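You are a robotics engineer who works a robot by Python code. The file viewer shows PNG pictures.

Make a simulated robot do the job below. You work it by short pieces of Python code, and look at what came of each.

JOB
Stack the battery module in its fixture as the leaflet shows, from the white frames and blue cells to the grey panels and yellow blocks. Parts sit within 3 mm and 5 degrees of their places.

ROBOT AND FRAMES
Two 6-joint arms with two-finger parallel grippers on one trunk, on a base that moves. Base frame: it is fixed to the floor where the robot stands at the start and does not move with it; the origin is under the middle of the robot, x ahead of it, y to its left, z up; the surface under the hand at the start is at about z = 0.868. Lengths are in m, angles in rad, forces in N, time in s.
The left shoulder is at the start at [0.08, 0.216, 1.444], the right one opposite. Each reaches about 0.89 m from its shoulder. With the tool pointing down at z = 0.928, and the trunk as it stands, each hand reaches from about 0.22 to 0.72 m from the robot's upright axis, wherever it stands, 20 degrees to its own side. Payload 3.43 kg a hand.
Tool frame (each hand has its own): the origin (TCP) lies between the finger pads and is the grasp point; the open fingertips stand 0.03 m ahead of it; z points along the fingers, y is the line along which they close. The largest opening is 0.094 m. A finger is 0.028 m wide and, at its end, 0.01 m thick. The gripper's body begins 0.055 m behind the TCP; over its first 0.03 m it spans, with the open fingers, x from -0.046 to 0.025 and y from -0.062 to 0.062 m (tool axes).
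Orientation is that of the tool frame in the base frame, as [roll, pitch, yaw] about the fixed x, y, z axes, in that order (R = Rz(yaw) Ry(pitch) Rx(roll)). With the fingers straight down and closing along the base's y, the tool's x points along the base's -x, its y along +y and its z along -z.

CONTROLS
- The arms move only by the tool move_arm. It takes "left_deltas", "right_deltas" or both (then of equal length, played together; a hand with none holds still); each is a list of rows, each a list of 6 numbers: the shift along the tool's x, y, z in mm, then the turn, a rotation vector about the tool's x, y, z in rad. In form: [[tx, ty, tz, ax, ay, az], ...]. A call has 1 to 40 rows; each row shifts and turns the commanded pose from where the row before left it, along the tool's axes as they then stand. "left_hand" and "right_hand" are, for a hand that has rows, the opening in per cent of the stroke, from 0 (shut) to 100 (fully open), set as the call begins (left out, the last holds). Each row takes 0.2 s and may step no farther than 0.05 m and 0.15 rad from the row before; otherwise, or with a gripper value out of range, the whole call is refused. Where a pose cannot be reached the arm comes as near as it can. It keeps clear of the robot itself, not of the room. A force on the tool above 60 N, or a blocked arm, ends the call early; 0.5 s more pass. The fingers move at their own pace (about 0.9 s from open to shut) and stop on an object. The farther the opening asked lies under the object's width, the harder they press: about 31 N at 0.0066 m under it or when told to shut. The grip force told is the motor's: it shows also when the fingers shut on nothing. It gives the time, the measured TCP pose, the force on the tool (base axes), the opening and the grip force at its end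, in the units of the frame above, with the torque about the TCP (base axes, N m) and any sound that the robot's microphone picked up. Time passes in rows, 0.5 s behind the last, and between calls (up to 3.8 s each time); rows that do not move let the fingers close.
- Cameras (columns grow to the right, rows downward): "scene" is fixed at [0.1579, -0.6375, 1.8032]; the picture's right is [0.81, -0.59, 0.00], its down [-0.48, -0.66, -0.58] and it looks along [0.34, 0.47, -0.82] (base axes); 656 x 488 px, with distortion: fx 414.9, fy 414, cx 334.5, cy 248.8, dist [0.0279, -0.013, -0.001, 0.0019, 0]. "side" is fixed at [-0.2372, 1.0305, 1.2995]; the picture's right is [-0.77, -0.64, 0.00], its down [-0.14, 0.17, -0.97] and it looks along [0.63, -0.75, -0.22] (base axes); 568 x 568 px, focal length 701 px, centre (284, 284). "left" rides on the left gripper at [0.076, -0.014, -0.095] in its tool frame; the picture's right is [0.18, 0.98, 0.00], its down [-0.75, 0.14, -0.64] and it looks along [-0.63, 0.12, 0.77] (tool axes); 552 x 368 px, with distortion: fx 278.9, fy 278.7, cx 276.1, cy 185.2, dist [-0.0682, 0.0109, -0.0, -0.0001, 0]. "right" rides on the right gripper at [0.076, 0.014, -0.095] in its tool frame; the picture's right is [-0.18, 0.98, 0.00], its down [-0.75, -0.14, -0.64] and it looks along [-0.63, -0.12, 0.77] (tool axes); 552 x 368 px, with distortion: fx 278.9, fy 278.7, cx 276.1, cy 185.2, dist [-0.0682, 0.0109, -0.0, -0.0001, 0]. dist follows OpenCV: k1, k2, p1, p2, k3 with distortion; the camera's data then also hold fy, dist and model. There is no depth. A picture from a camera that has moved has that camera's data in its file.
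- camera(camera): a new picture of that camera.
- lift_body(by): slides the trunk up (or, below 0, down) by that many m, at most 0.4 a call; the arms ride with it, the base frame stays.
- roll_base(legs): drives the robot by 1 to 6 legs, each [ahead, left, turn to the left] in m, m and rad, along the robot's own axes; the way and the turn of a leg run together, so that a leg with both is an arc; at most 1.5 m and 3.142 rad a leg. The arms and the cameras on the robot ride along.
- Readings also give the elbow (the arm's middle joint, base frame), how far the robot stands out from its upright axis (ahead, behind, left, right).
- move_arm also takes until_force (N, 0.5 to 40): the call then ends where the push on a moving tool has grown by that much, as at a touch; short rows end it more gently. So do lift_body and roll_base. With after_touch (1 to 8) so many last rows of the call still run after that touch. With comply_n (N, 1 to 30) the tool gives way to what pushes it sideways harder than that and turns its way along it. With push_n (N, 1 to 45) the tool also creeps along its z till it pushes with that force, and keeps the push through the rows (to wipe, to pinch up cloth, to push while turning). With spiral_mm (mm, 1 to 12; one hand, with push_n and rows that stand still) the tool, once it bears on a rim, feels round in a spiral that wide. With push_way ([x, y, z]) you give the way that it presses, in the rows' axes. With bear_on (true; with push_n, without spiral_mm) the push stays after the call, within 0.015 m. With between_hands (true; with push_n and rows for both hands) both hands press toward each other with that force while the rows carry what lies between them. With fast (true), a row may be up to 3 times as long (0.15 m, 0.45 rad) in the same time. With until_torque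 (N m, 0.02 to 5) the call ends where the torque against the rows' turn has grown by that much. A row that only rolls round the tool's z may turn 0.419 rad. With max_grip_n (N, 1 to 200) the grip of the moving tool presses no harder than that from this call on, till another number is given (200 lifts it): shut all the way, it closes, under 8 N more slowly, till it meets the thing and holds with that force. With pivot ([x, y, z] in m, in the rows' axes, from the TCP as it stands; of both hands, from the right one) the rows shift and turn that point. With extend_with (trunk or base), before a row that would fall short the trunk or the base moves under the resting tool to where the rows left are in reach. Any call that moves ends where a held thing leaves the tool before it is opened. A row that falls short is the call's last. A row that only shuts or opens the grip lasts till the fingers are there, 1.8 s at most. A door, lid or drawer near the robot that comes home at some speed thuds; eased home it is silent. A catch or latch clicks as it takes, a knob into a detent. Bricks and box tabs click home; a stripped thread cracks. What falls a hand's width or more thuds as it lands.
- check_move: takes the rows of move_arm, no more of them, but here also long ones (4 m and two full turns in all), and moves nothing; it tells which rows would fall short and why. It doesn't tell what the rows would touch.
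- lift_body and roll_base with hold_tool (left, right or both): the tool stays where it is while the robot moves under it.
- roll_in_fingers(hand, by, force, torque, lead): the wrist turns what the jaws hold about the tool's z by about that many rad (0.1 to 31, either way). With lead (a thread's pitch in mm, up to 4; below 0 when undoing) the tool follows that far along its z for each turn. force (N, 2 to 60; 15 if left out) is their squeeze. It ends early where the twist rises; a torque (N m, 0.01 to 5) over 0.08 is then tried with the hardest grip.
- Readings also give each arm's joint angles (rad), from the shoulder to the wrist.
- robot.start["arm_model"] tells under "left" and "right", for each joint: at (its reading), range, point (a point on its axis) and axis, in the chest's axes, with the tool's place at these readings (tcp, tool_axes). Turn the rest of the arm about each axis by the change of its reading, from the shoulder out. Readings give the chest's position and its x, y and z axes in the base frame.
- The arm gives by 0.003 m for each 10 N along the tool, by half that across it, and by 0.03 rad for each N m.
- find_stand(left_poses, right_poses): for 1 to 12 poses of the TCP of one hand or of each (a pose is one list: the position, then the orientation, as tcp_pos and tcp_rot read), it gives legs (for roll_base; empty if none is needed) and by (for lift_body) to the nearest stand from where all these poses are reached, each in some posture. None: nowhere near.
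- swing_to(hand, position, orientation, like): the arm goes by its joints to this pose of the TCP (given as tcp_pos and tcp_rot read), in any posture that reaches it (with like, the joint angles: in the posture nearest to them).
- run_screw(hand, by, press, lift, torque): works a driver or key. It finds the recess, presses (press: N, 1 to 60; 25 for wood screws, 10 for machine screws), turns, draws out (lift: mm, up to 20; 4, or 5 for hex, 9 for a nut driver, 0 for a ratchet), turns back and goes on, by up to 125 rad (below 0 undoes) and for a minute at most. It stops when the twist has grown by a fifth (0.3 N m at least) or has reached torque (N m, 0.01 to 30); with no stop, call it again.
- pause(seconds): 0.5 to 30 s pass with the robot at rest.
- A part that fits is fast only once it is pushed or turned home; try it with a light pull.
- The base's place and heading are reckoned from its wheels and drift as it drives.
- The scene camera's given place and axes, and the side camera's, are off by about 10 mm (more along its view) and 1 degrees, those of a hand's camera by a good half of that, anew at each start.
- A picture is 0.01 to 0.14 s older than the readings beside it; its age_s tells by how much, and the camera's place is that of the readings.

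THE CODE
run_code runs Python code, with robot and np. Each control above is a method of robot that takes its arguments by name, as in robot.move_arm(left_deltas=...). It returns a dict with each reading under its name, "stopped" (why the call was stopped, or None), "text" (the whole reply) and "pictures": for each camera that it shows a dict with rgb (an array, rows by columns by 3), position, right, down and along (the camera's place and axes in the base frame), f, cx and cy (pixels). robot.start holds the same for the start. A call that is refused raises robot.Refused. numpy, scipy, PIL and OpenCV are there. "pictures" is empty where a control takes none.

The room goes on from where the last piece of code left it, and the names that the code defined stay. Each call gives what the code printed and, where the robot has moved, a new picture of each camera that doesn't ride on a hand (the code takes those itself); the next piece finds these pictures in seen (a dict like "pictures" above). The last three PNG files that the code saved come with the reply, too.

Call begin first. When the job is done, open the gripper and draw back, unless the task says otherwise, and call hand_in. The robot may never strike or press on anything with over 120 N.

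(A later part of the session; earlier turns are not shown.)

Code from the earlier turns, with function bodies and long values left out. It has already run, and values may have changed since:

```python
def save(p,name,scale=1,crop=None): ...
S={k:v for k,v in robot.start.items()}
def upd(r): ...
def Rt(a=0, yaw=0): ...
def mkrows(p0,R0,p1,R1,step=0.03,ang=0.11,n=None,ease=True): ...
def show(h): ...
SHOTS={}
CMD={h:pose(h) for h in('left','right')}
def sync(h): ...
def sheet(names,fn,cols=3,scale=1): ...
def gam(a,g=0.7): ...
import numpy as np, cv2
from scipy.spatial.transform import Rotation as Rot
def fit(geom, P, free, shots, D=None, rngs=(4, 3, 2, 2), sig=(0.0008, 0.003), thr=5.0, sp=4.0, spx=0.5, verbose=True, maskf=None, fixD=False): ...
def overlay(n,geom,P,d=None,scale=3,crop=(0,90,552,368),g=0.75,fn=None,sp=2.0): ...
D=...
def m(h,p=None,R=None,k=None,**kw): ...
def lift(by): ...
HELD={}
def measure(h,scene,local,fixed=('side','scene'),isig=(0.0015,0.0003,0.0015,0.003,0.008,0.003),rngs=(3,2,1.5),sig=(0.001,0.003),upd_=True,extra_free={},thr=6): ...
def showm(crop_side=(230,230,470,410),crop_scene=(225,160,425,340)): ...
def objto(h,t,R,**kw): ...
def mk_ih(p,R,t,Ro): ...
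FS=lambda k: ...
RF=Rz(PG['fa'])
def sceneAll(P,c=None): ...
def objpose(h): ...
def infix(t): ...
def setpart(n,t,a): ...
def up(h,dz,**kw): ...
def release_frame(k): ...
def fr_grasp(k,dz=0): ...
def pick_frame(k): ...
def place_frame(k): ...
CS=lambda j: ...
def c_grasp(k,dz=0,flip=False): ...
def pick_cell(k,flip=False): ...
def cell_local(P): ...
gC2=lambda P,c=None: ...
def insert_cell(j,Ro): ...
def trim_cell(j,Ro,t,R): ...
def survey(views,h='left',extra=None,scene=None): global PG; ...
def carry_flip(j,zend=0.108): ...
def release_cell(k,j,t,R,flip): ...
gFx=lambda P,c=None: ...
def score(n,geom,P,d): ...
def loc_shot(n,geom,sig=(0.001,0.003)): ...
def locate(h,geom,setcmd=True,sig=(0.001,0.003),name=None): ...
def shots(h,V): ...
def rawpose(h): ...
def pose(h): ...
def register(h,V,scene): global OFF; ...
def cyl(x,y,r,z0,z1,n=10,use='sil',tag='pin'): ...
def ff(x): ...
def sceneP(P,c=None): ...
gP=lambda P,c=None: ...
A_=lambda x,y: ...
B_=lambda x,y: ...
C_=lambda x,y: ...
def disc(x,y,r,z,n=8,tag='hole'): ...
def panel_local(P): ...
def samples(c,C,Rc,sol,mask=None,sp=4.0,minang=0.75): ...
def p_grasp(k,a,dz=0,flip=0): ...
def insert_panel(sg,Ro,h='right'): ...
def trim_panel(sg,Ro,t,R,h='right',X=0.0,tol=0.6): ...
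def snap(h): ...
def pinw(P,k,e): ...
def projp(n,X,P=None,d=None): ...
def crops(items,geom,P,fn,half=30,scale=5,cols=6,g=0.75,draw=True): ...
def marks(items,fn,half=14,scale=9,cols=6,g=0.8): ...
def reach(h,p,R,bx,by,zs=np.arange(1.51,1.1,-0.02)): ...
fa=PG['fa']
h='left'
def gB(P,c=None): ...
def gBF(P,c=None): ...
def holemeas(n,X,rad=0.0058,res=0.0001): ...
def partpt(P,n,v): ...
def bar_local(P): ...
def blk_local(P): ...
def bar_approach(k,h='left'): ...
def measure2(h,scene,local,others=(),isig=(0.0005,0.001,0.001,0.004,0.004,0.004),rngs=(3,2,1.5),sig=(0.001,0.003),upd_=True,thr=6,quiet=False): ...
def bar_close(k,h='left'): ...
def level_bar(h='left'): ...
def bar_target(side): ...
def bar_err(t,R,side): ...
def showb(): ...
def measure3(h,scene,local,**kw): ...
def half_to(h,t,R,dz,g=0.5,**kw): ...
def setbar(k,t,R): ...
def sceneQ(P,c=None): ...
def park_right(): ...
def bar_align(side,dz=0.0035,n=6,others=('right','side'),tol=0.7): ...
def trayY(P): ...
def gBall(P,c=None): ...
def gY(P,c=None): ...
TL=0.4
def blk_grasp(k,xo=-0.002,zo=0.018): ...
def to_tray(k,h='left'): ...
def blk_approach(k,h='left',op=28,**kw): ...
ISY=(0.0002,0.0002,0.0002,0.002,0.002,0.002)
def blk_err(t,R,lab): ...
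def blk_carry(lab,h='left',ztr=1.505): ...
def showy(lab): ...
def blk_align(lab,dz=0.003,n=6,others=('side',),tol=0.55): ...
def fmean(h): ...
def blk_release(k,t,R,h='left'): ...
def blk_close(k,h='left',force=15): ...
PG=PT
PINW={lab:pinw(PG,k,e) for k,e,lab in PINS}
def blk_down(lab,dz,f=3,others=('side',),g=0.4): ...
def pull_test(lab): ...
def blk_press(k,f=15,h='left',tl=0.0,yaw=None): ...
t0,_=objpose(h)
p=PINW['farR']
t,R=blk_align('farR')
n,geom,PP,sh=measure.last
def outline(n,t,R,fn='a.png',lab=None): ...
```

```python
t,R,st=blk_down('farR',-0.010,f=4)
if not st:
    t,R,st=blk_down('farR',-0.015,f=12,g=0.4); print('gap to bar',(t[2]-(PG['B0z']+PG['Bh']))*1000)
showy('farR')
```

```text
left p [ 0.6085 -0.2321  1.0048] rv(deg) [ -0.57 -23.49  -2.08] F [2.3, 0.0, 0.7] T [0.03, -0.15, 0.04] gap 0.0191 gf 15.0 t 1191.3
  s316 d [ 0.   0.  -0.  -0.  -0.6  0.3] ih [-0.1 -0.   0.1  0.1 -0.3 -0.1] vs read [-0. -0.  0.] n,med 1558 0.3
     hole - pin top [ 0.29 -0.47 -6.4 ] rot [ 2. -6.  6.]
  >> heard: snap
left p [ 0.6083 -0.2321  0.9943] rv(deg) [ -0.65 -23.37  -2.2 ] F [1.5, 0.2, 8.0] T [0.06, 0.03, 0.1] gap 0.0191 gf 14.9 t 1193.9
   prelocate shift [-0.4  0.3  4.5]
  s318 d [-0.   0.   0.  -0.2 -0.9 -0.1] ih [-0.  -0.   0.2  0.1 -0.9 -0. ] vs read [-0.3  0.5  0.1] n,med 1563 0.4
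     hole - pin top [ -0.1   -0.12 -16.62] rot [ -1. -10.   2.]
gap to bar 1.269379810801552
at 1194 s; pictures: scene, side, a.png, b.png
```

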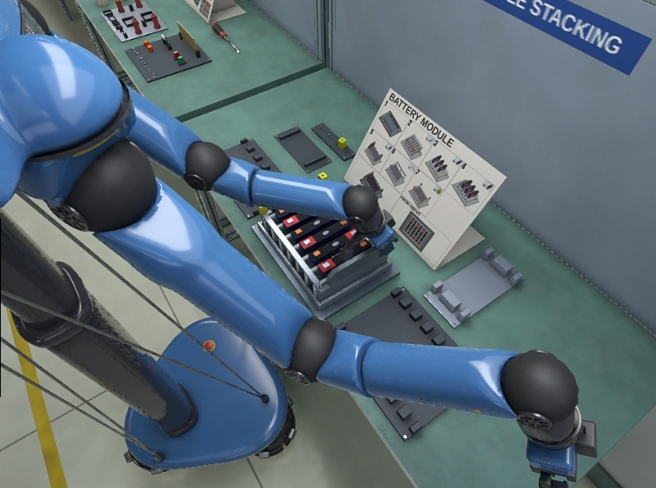

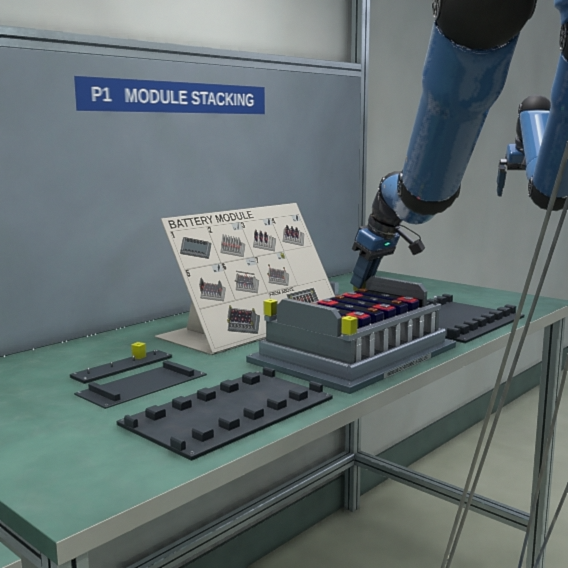

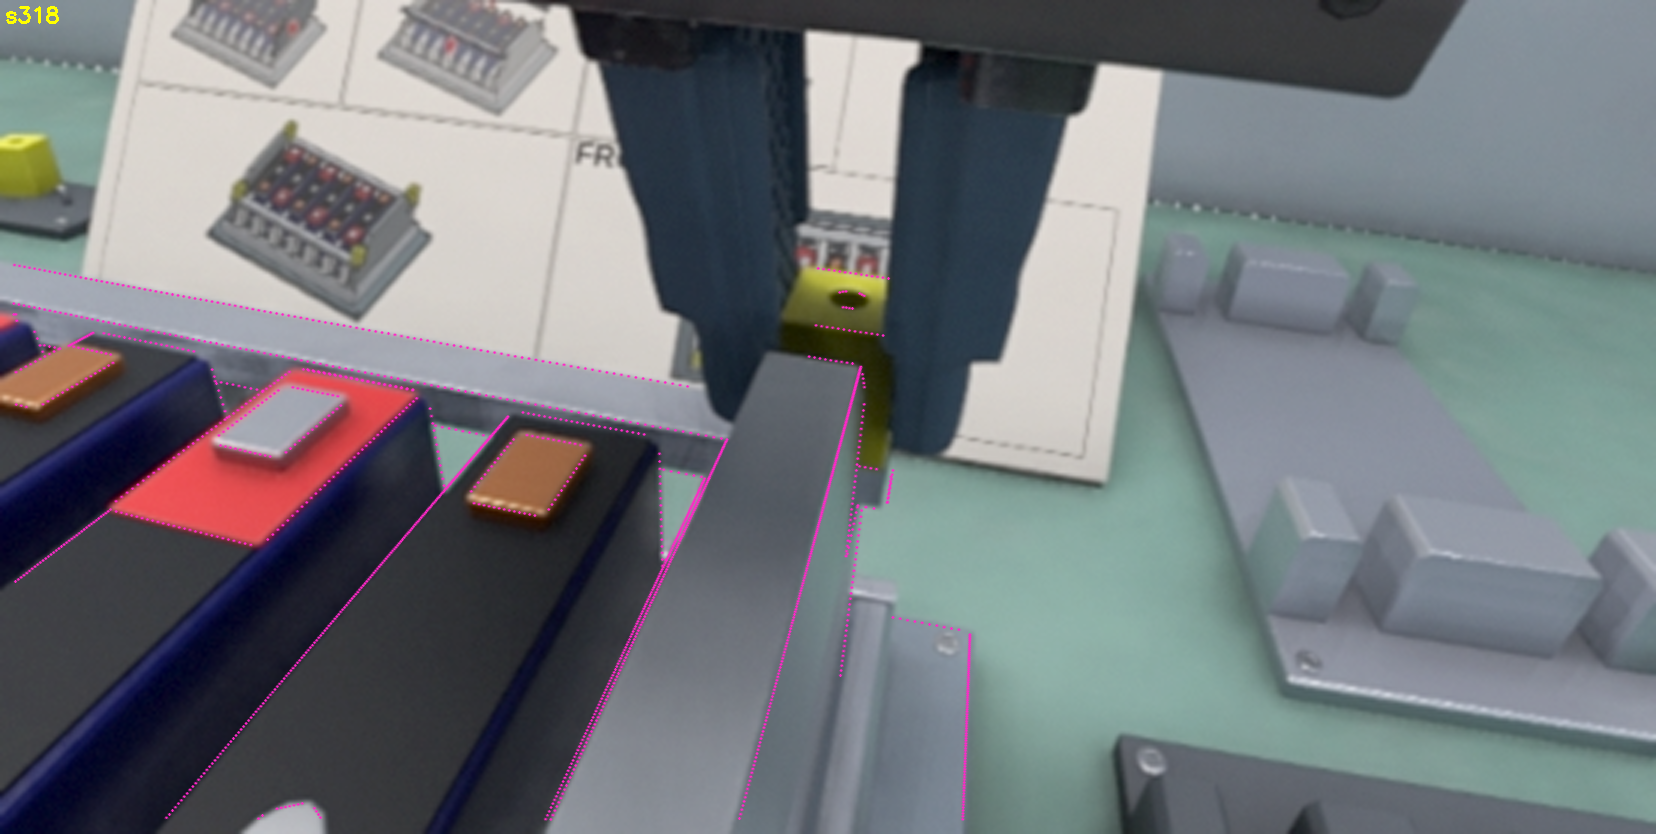

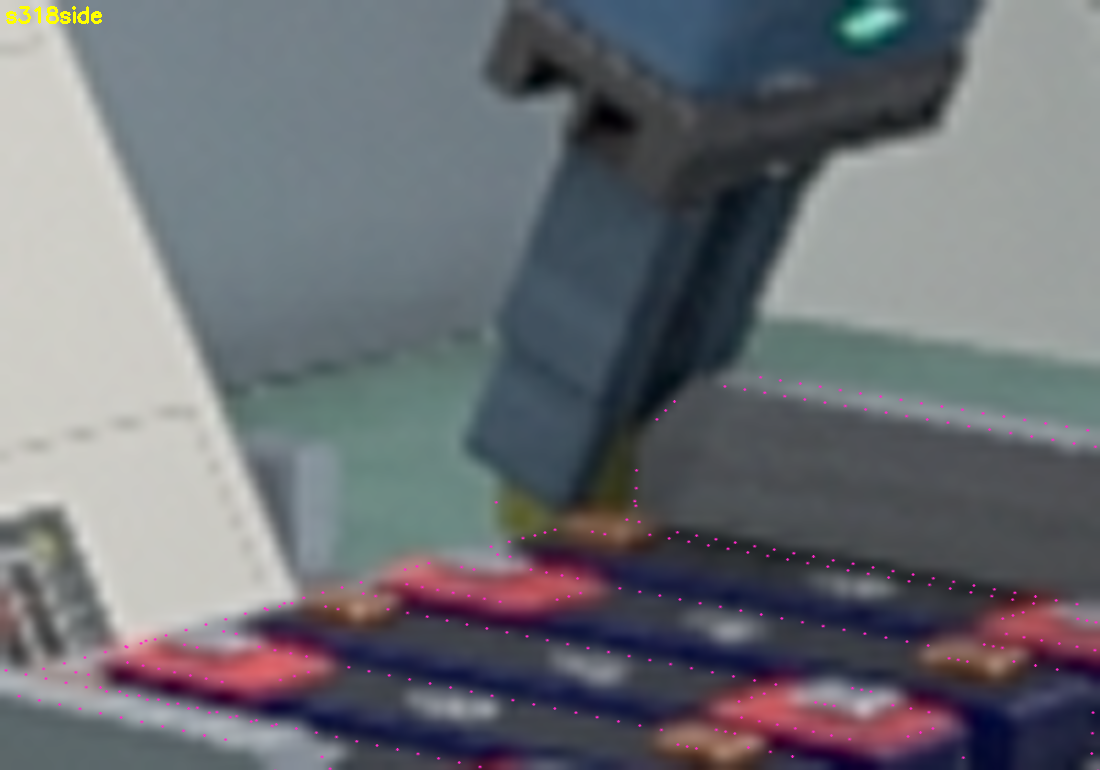

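```python
up(h,0.002,step=0.001); show(h)
blk_release(3,t,R); sync(h)
m(h,[0.64,0.0,1.09],Rt(TL,0),step=0.03); to_tray(2)
p,Rg,s=blk_approach(2,op=28); overlay(s,gY,PG,D[s],fn='a.png');
```

```text
left p [ 0.6083 -0.2323  0.9943] rv(deg) [ -0.6  -23.37  -2.25] F [1.0, 1.0, 4.1] T [0.05, -0.04, 0.09] gap 0.0191 gf 14.6 t 1195.4
left p [ 0.6086 -0.2325  0.9946] rv(deg) [ -0.53 -23.32  -2.39] F [0.5, 0.2, -0.8] T [0.01, 0.0, -0.01] gap 0.0282 gf 0.1 t 1197.7
trunk [-0.68, 0.16] None
  s319 loc d [ 0.7 -1.5  0.7  5.   1.8  2.3] vs reading [ 0.7 -1.5  0.7] n,med,score 218 0.1 156
  s320 loc d [ 1.  -0.1 -0.   6.8 -2.1  3.7] vs reading [ 1.3 -2.5  0.2] n,med,score 243 0.12 172
err [ 1.  -0.1 22. ]
  s321 loc d [-1.   0.3 -2.2  3.  -2.9  1.3] vs reading [ 0.3 -0.8  0.2] n,med,score 230 0.11 170
err [-1.   0.3 -2.2] [ 3.  -2.9  1.3]
at 1215 s; pictures: scene, side, a.png
```

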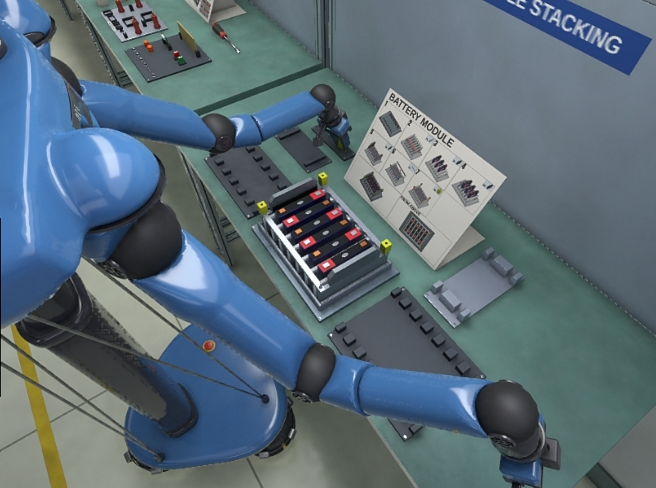

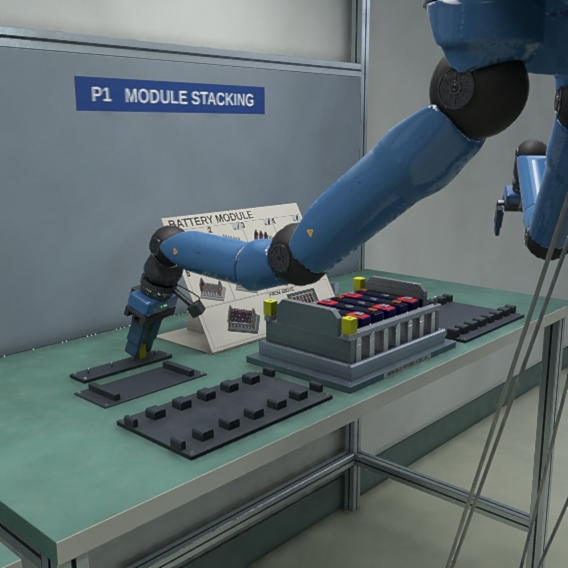

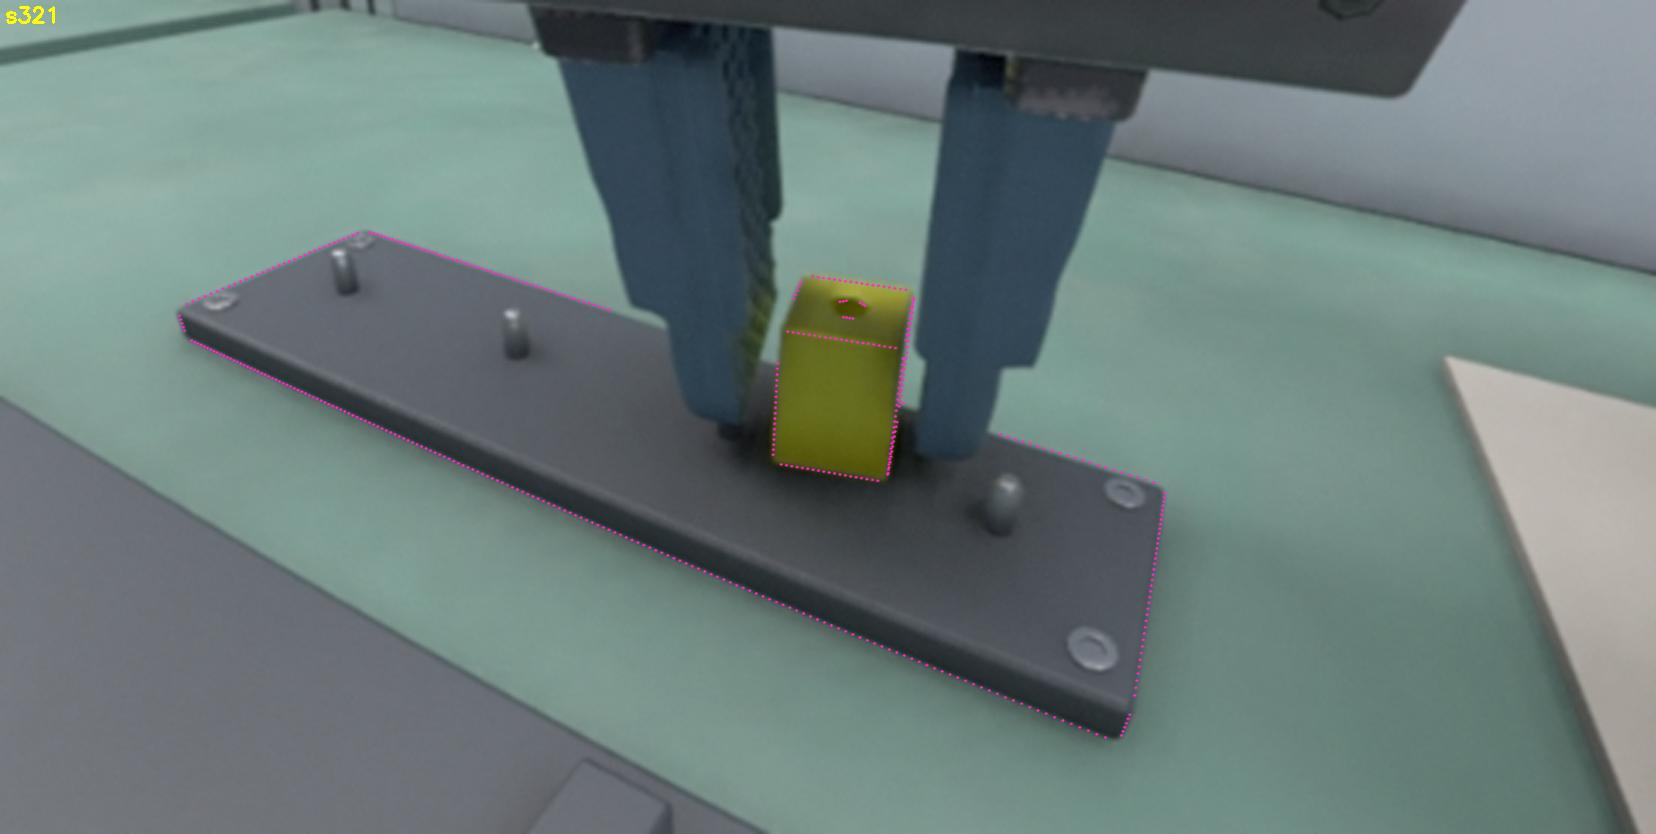

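```python
m(h,p,Rg,step=0.002); locate(h,gY); print((CMD[h][0]-p)*1000)
blk_close(2)
m(h,CMD[h][0]+[-0.02,0.02,0.01]); lift(1.505-S['chest position'][2])
objto(h,[0.66,0.17,1.06],RF)
m('right',[0.50,-0.64,1.22],Rt(0.5,-0.9))
r=upd(robot.roll_base(legs=[[-0.07,-0.12,0]])); print(r['stopped'],S['robot x, y, heading']); upd(robot.pause(seconds=1.0)); sync('left'); sync('right'); show('left'); show('right'); print(S['right_elbow'])
p=PINW['nearR']; ih=HELD[h]; Rr=RF@ih[1].T
for z in(1.02,0.95):
    print(robot.check_move(left_deltas=mkrows(*CMD[h],np.array([p[0],p[1],z])-Rr@ih[0],Rr,0.03,0.11))['text'][:300])
```

```text
s322 loc d [ 0.5 -0.1 -0.4 -2.5 -1.1  2.4] vs reading [ 1.8 -2.  -0.3] n,med,score 236 0.09 169
[ 0.5472 -0.0675 -0.4257]
left p [0.8231 0.2174 0.9112] rv(deg) [  1.84 -22.55  11.82] F [-0.4, 0.0, 1.2] T [0.0, 0.01, 0.03] gap 0.0197 gf 14.6 t 1218.4
  s323 d [-0.4  0.4  1.1 -3.3  0.5 -2.7] ih [-0.4  0.1 -0.2  0.1  0.2  0.1] vs read [ 1.3 -1.6  0.3] n,med 266 0.08
[0.8322 0.2172 0.869 ] [ 9.2381  0.064  42.1741]
left p [0.8239 0.2166 0.9476] rv(deg) [  1.84 -22.55  11.82] F [-0.7, -0.1, 0.5] T [0.0, 0.0, -0.04] gap 0.0197 gf 14.9 t 1220.5
  s325 d [ 0.1  0.1  0.1 -0.7  1.9 -0.6] ih [ 0.1  0.1 -0.1  0.   0.7  0. ] vs read [ 0.4 -0.8 -0. ] n,med 347 0.1
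[0.8319 0.2174 0.905 ] [ 9.2224  0.2062 42.269 ] [ -5.9246   5.3651 210.8774]
trunk [-0.836, 0.004] None
None [-0.0046, -0.1132, 0.004]
left p [0.5855 0.0474 1.1027] rv(deg) [ -0.63 -23.31  -2.9 ] F [-0.7, 0.1, -0.1] T [0.01, 0.01, 0.02] gap 0.0197 gf 14.3 t 1232.0
right p [ 0.4302 -0.7653  1.2216] rv(deg) [-13.39 -26.83 -50.54] F [0.2, 0.1, 0.2] T [-0.02, -0.03, 0.01] gap 0.0937 gf 0.0 t 1232.0
[0.2098, -0.4914, 1.2044]
every row is in reach
every row is in reach
at 1232 s; pictures: scene, side
```

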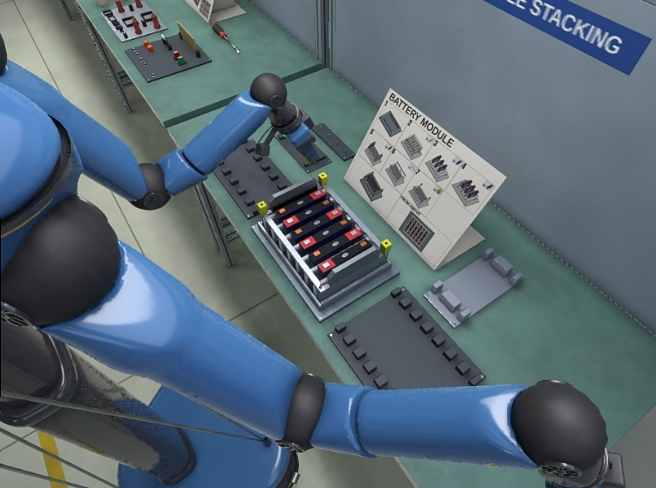

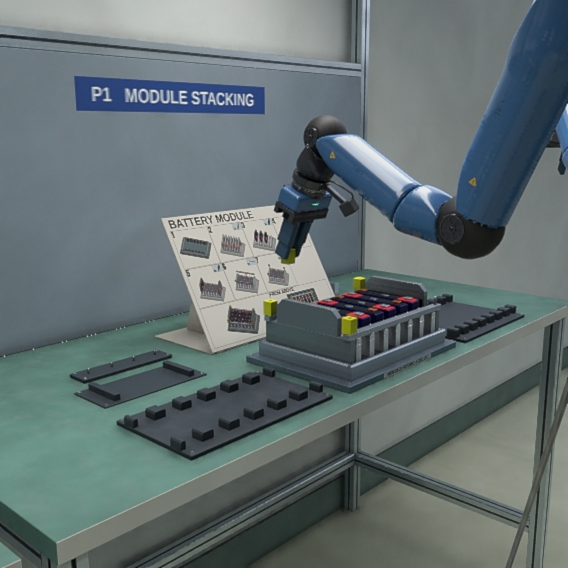

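```python
n=register(h,[([0.50,-0.05,1.075],TL,fa),([0.44,-0.16,1.07],TL,fa)],sceneQ)
p=PINW['nearR']; objto(h,[p[0],p[1],1.02],RF,step=0.02); sync(h)
t,R=measure3(h,sceneQ,blk_local,isig=ISY,others=('side',)); blk_err(t,R,'nearR')
objto(h,p+[0,0,0.010],RF,step=0.008,until_force=4)
t,R=measure3(h,sceneQ,blk_local,isig=ISY,others=('side',)); blk_err(t,R,'nearR'); showy('nearR'); outline(measure.last[0],t,R,'c.png','nearR')
```

```text
s326 [ 0.6 -0.8 -0.8  1.7  1.6  0.4] 651 651 (1067, np.float64(0.3316985441115339))
s327 [ 1.5 -1.8 -0.5  1.8  2.5  1.9] 759 759 (1155, np.float64(0.2673319079711952))
OFF [ 2.2883 -0.8905  0.      0.      0.      0.5559]
  s329 d [-0.   0.  -0.  -0.  -0.1 -0.1] ih [-0.  -0.1  0.1  0.2 -0.3  0.1] vs read [-1.1  1.3 -0.4] n,med 1985 0.31
     hole - pin top [ 1.96 -0.04 45.77] rot [4. 6. 2.]
  s331 d [-0.  -0.1  0.   0.2  0.2 -0. ] ih [-0.   0.1  0.   0.2 -0.4 -0.2] vs read [-0.5  0.9 -0.8] n,med 1938 0.34
     hole - pin top [ 0.2  -0.64 11.18] rot [1. 1. 2.]
at 1240 s; pictures: scene, side, a.png, b.png, c.png
```

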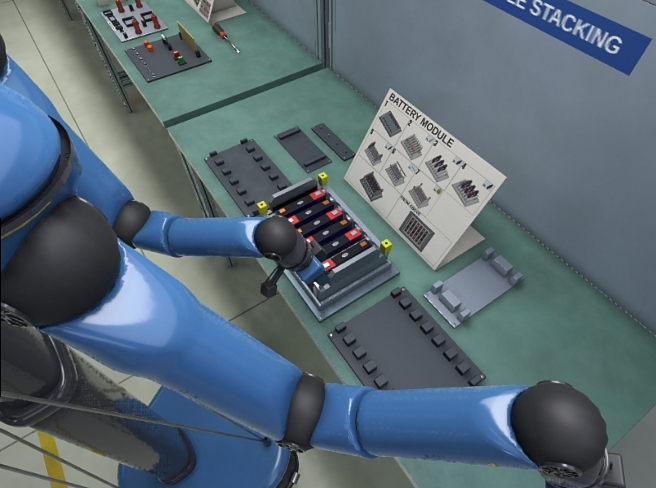

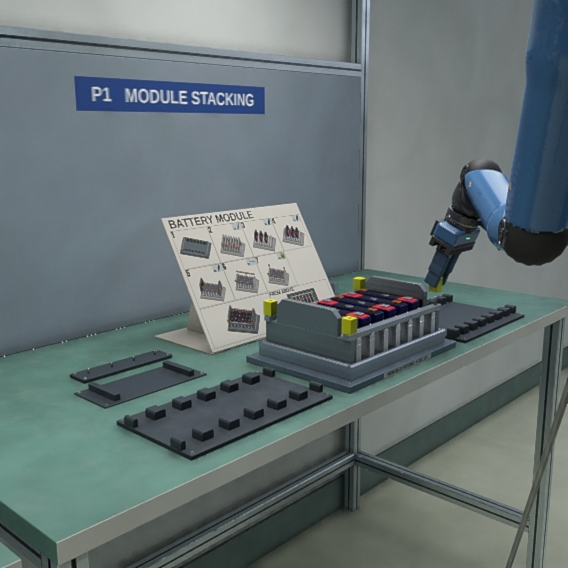

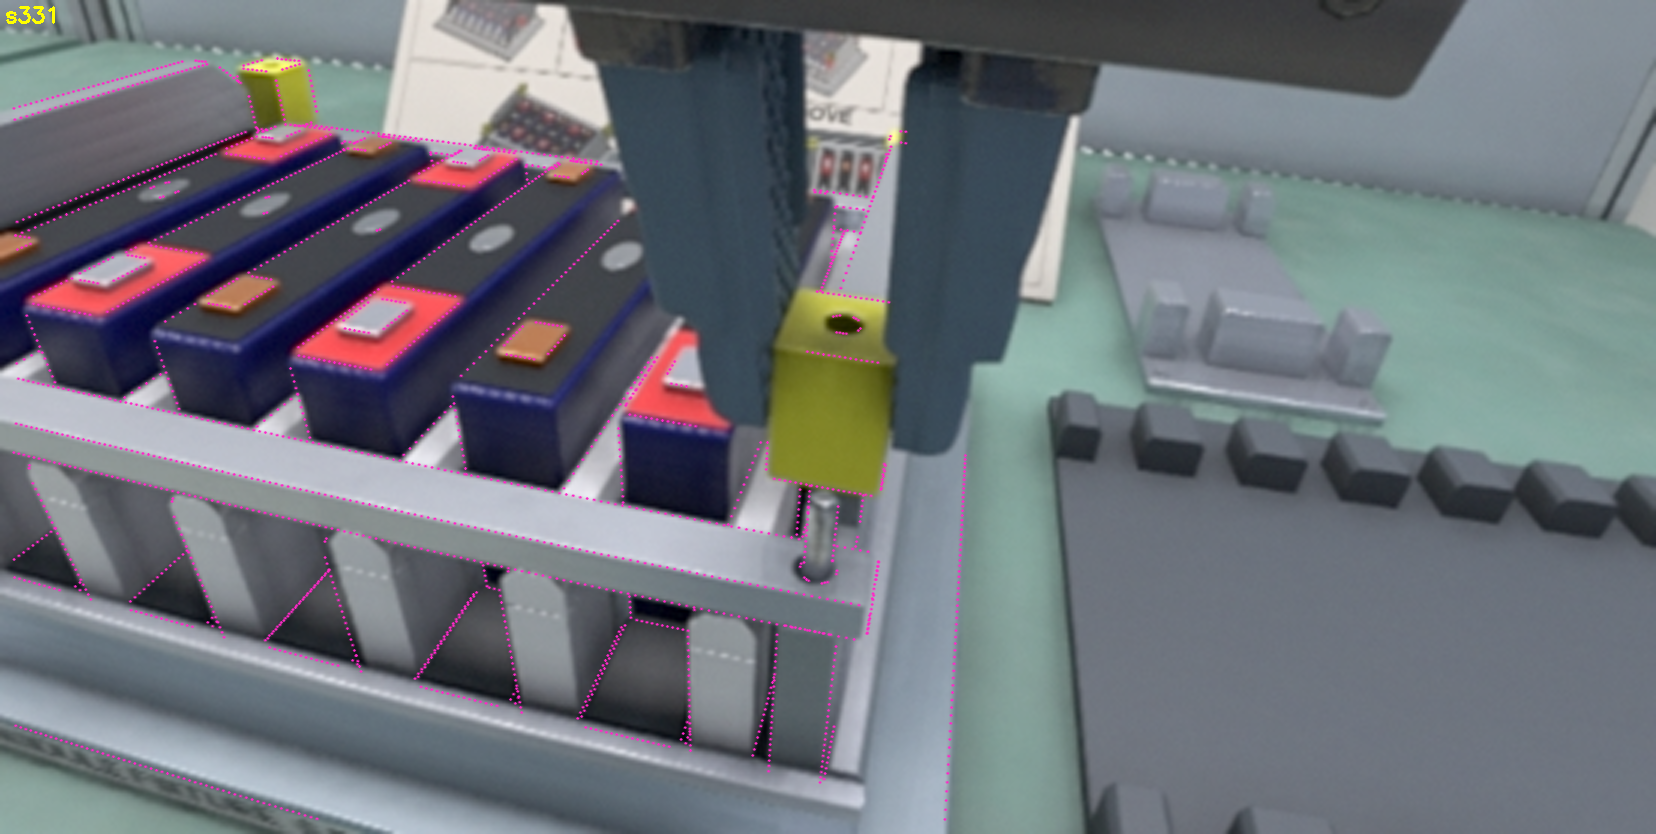

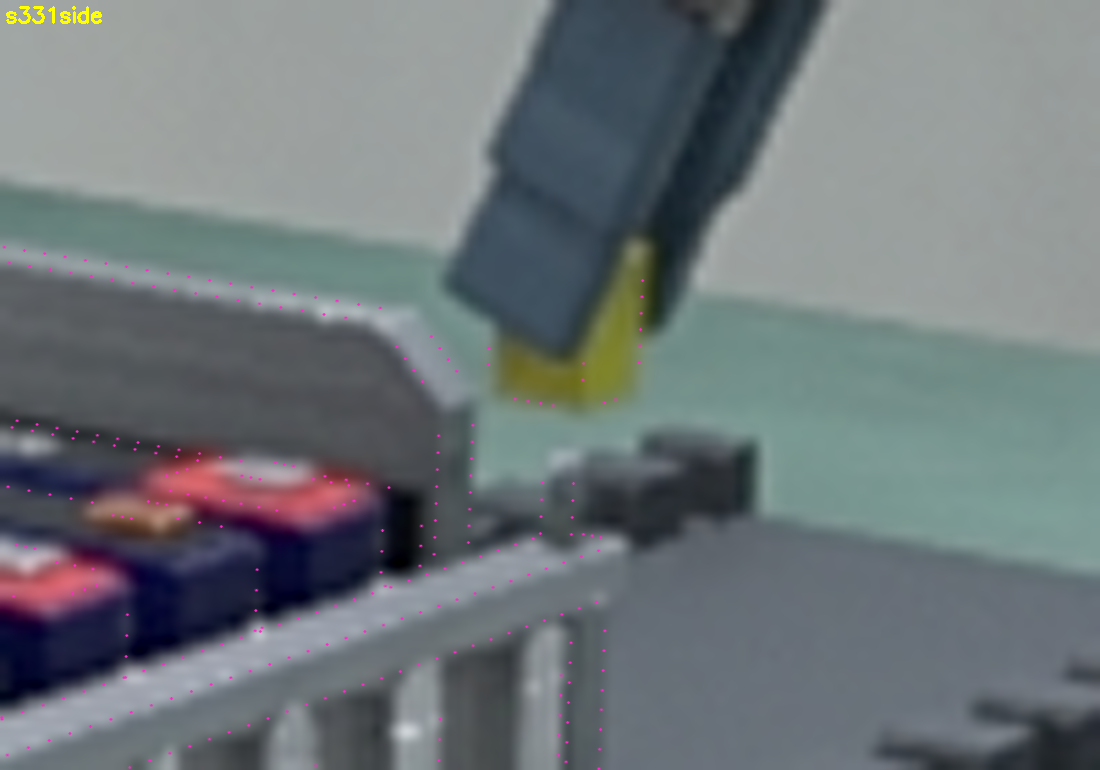

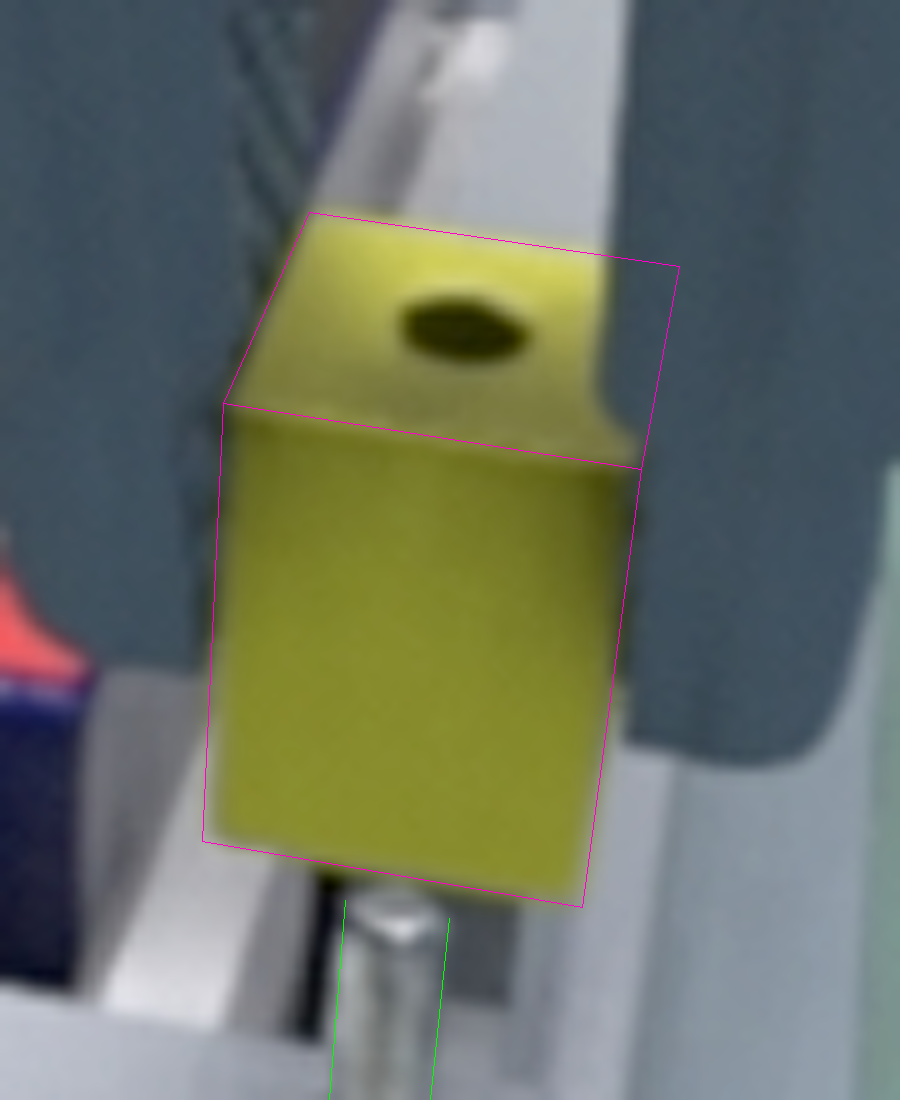

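```python
PINW['nearR']=PINW['nearR']+RF[:,1]*0.0002
t,R=blk_align('nearR')
t,R,st=blk_down('nearR',-0.010,f=4)
if not st:
    t,R,st=blk_down('nearR',-0.015,f=12,g=0.4); print('gap to bar',(t[2]-(PG['B0z']+PG['Bh']))*1000)
showy('nearR')
```

```text
s333 d [-0.1 -0.1  0.1  0.1  0.4  0.2] ih [-0.  -0.   0.   0.3 -0.3 -0. ] vs read [ 0.2  0.6 -0.7] n,med 1886 0.34
     hole - pin top [-0.49 -0.49  1.68] rot [ 2. -0.  2.]
  s335 d [-0.1  0.   0.1 -0.1  0.6 -0.7] ih [ 0.  -0.   0.   0.3 -0.3 -0. ] vs read [-0.5  0.5 -0.2] n,med 1899 0.34
     hole - pin top [-0.57  0.85  3.26] rot [ 2.  0. -7.]
  s337 d [-0.1 -0.1  0.   0.1  0.   0.1] ih [-0.  -0.   0.   0.3 -0.3 -0. ] vs read [ 0.2  0.5 -0.1] n,med 1871 0.33
     hole - pin top [-1.43  0.13  2.75] rot [-1. -5. -0.]
  s339 d [-0.   0.1 -0.  -0.1  0.  -0.2] ih [-0.  -0.  -0.   0.3 -0.4 -0.1] vs read [-0.6  1.7  0.4] n,med 1889 0.34
     hole - pin top [0.09 0.14 3.47] rot [-1. -5. -0.]
left p [ 0.4214 -0.2236  1.0077] rv(deg) [ -0.48 -22.92  -2.54] F [0.1, -0.4, 0.1] T [-0.01, 0.01, 0.0] gap 0.0197 gf 14.4 t 1246.6
  s341 d [-0.  -0.1  0.   0.3  0.6  0. ] ih [-0.1 -0.2  0.   0.2 -1.2  0.1] vs read [-0.3  0.7 -0.4] n,med 1863 0.34
     hole - pin top [-0.42  0.15 -6.35] rot [ 3.  1. -1.]
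  >> heard: snap
STOPPED: stopped in row 12 (left hand): the force on the tool changed by as much as was asked; the commanded pose now lies on the row's line, as far along as the tool got
left p [ 0.4223 -0.2245  0.9976] rv(deg) [ -0.56 -22.86  -2.34] F [-0.6, 0.9, 1.6] T [0.01, 0.02, 0.01] gap 0.0196 gf 14.7 t 1249.5
  s343 d [-0.1 -0.   0.1 -0.1  0.4 -0.4] ih [-0.1 -0.1  0.2 -0.2 -1.4  0.2] vs read [-1.4  1.1 -0.1] n,med 1827 0.34
     hole - pin top [ -0.64  -0.62 -15.93] rot [ 0. -1. -0.]
gap to bar 1.9555104117155997
at 1250 s; pictures: scene, side, a.png, b.png
```

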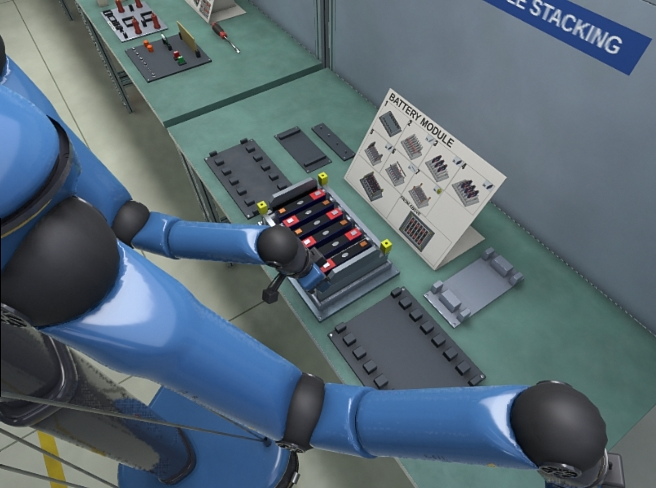

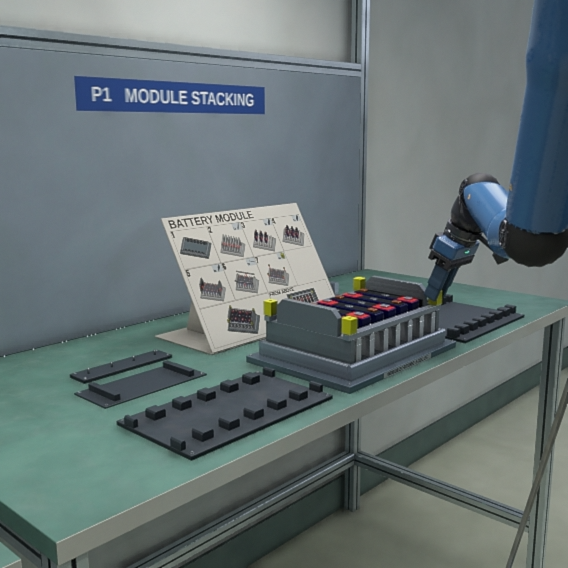

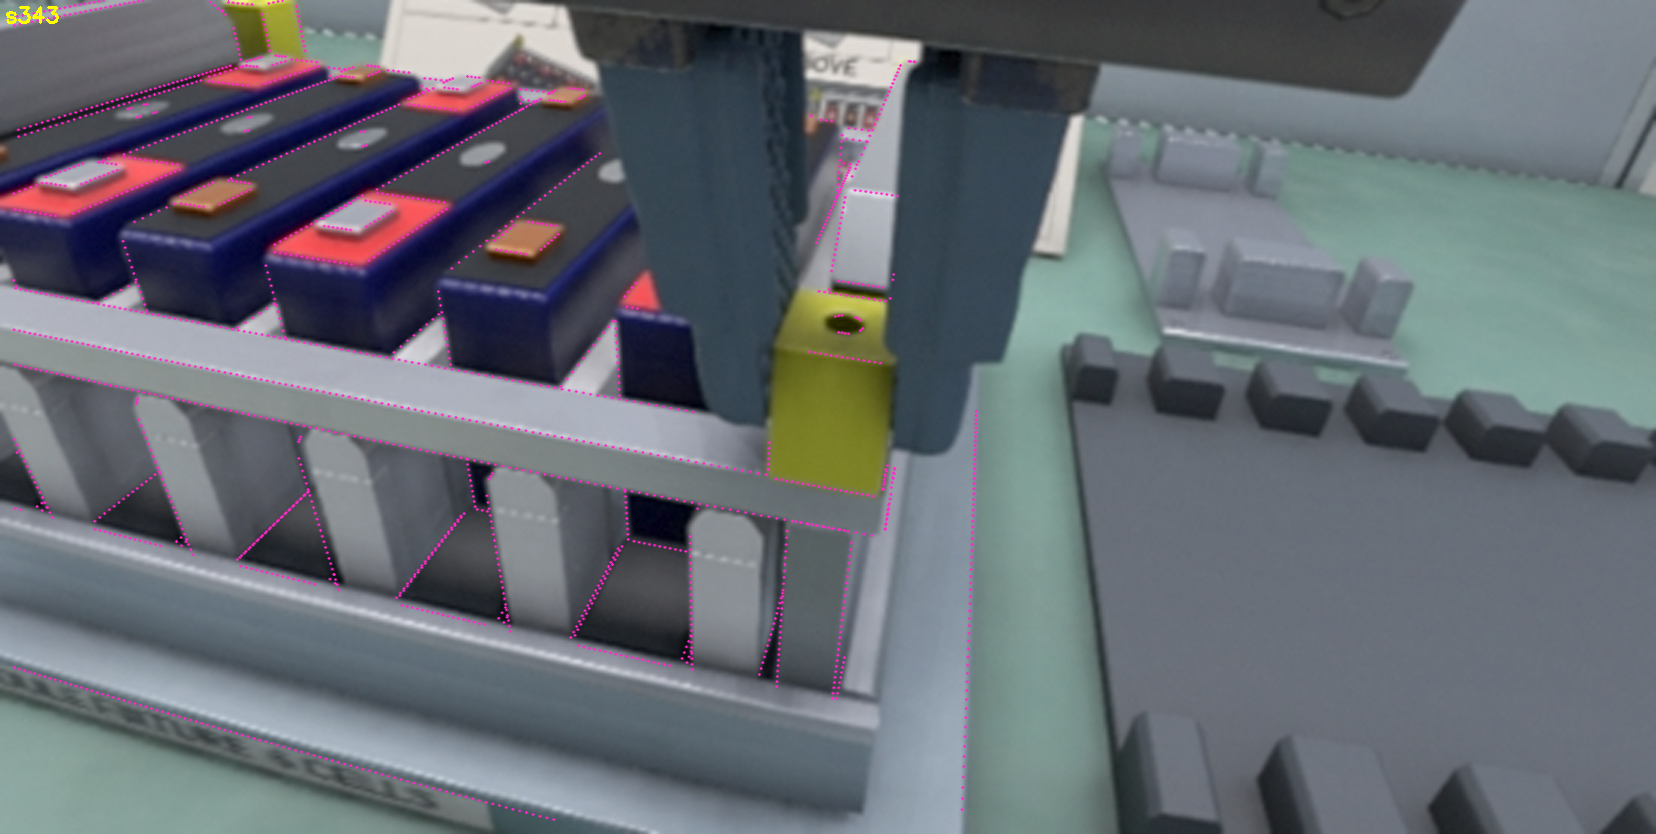

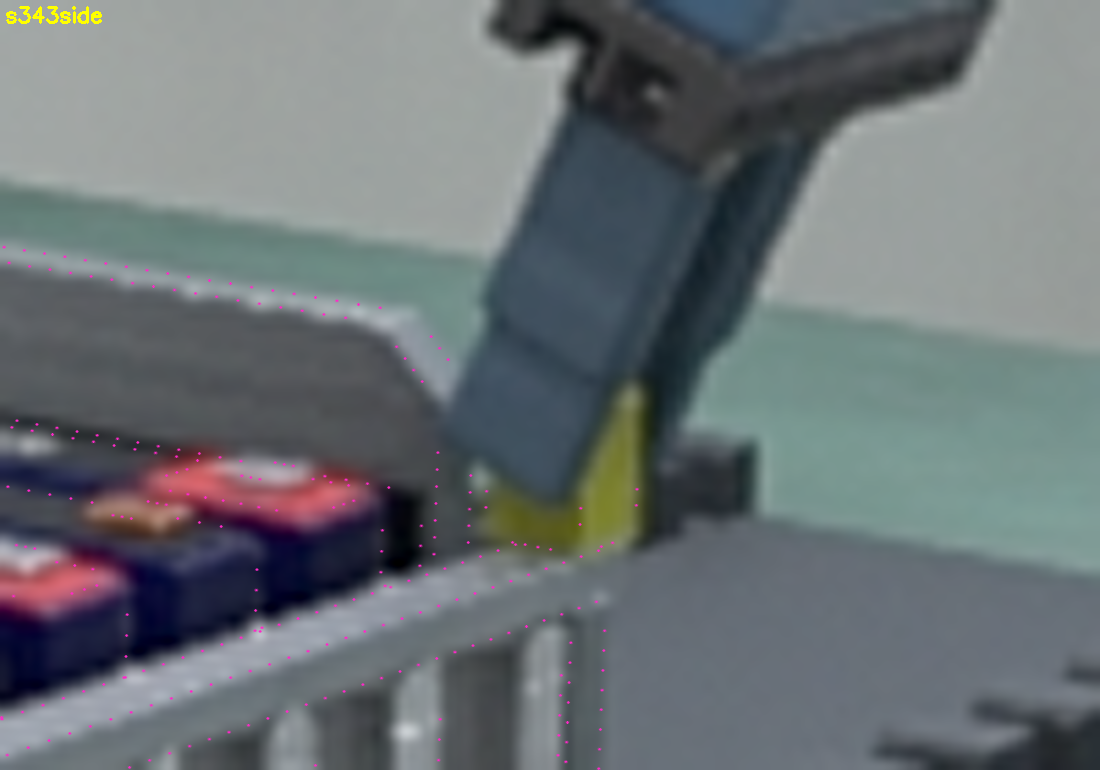

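```python
blk_release(2,t,R); m(h,grip=100,hold=4)
V=[([0.45,-0.21,1.05],0.1,-0.05),([0.44,-0.09,1.05],0.12,-0.05),([0.45,0.04,1.05],0.12,-0.05),([0.54,0.04,1.06],0.1,-0.05),([0.54,-0.09,1.06],0.1,-0.05),([0.54,-0.20,1.06],0.15,-0.05),
   ([0.61,-0.18,1.07],0.25,-0.3),([0.63,-0.07,1.06],0.1,-0.05),([0.63,0.05,1.06],0.05,-0.05),([0.60,0.05,1.06],0.0,-1.57),([0.47,0.05,1.04],0.05,-1.57),([0.47,-0.07,1.045],0.0,-1.57),([0.59,-0.07,1.06],0.0,-1.57),([0.56,-0.19,1.06],0.15,-1.3),([0.46,-0.19,1.05],0.0,-1.57)]
LF=shots(h,V); print(LF)
for n in LF:
    s,d,_=loc_shot(n,sceneQ,(0.0015,0.004)); print(n,(d*1000).round(1),round(s),fit.last[0],round(float(fit.last[1]),2))
sheet(LF[:9],'a.png',cols=3); sheet(LF[9:],'b.png',cols=3)
```

```text
left p [ 0.4225 -0.2247  0.9973] rv(deg) [ -0.56 -22.86  -2.34] F [0.5, -0.5, -0.4] T [-0.01, -0.03, 0.01] gap 0.0274 gf 0.0 t 1250.8
['s344', 's345', 's346', 's347', 's348', 's349', 's350', 's351', 's352', 's353', 's354', 's355', 's356', 's357', 's358']
s344 [-1.1  0.3  0.8  2.3  3.9  0.1] 808 1244 0.29
s345 [-1.3  0.8  1.   1.2  3.   0.6] 892 1507 0.34
s346 [-0.2  0.2 -0.6 -0.1  2.6 -0.7] 741 1116 0.22
s347 [-2.   1.2  0.4 -0.9 -1.9 -1.2] 524 824 0.23
s348 [-1.3 -0.2  0.2  3.2  2.4 -2.5] 679 1129 0.33
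s349 [-1.   1.5  0.3 -0.  -1.9 -1.9] 671 1034 0.27
s350 [-0.5 -0.6 -1.1  2.5 -0.4 -1.3] 548 874 0.29
s351 [-1.   1.6  0.3  2.7 -5.2 -0.3] 689 1176 0.34
s352 [-0.2 -0.2 -1.1  3.4  1.4 -2.8] 494 782 0.27
s353 [-1.1  2.   1.3 -0.2 -7.6  1.6] 571 812 0.24
s354 [-0.8  0.5 -0.1  1.  -0.9 -0.4] 568 822 0.26
s355 [-0.  -0.3 -0.1 -1.   0.7 -1.2] 712 1297 0.45
s356 [ -0.5  -0.1  -0.1   3.5 -10.3   2.1] 733 1079 0.25
s357 [-1.6  0.1 -0.4  7.7 -9.  -0.8] 597 1008 0.38
s358 [ 0.1  0.7 -0.1  3.1  0.6 -3.3] 645 1104 0.39
at 1285 s; pictures: scene, side, a.png, b.png
```

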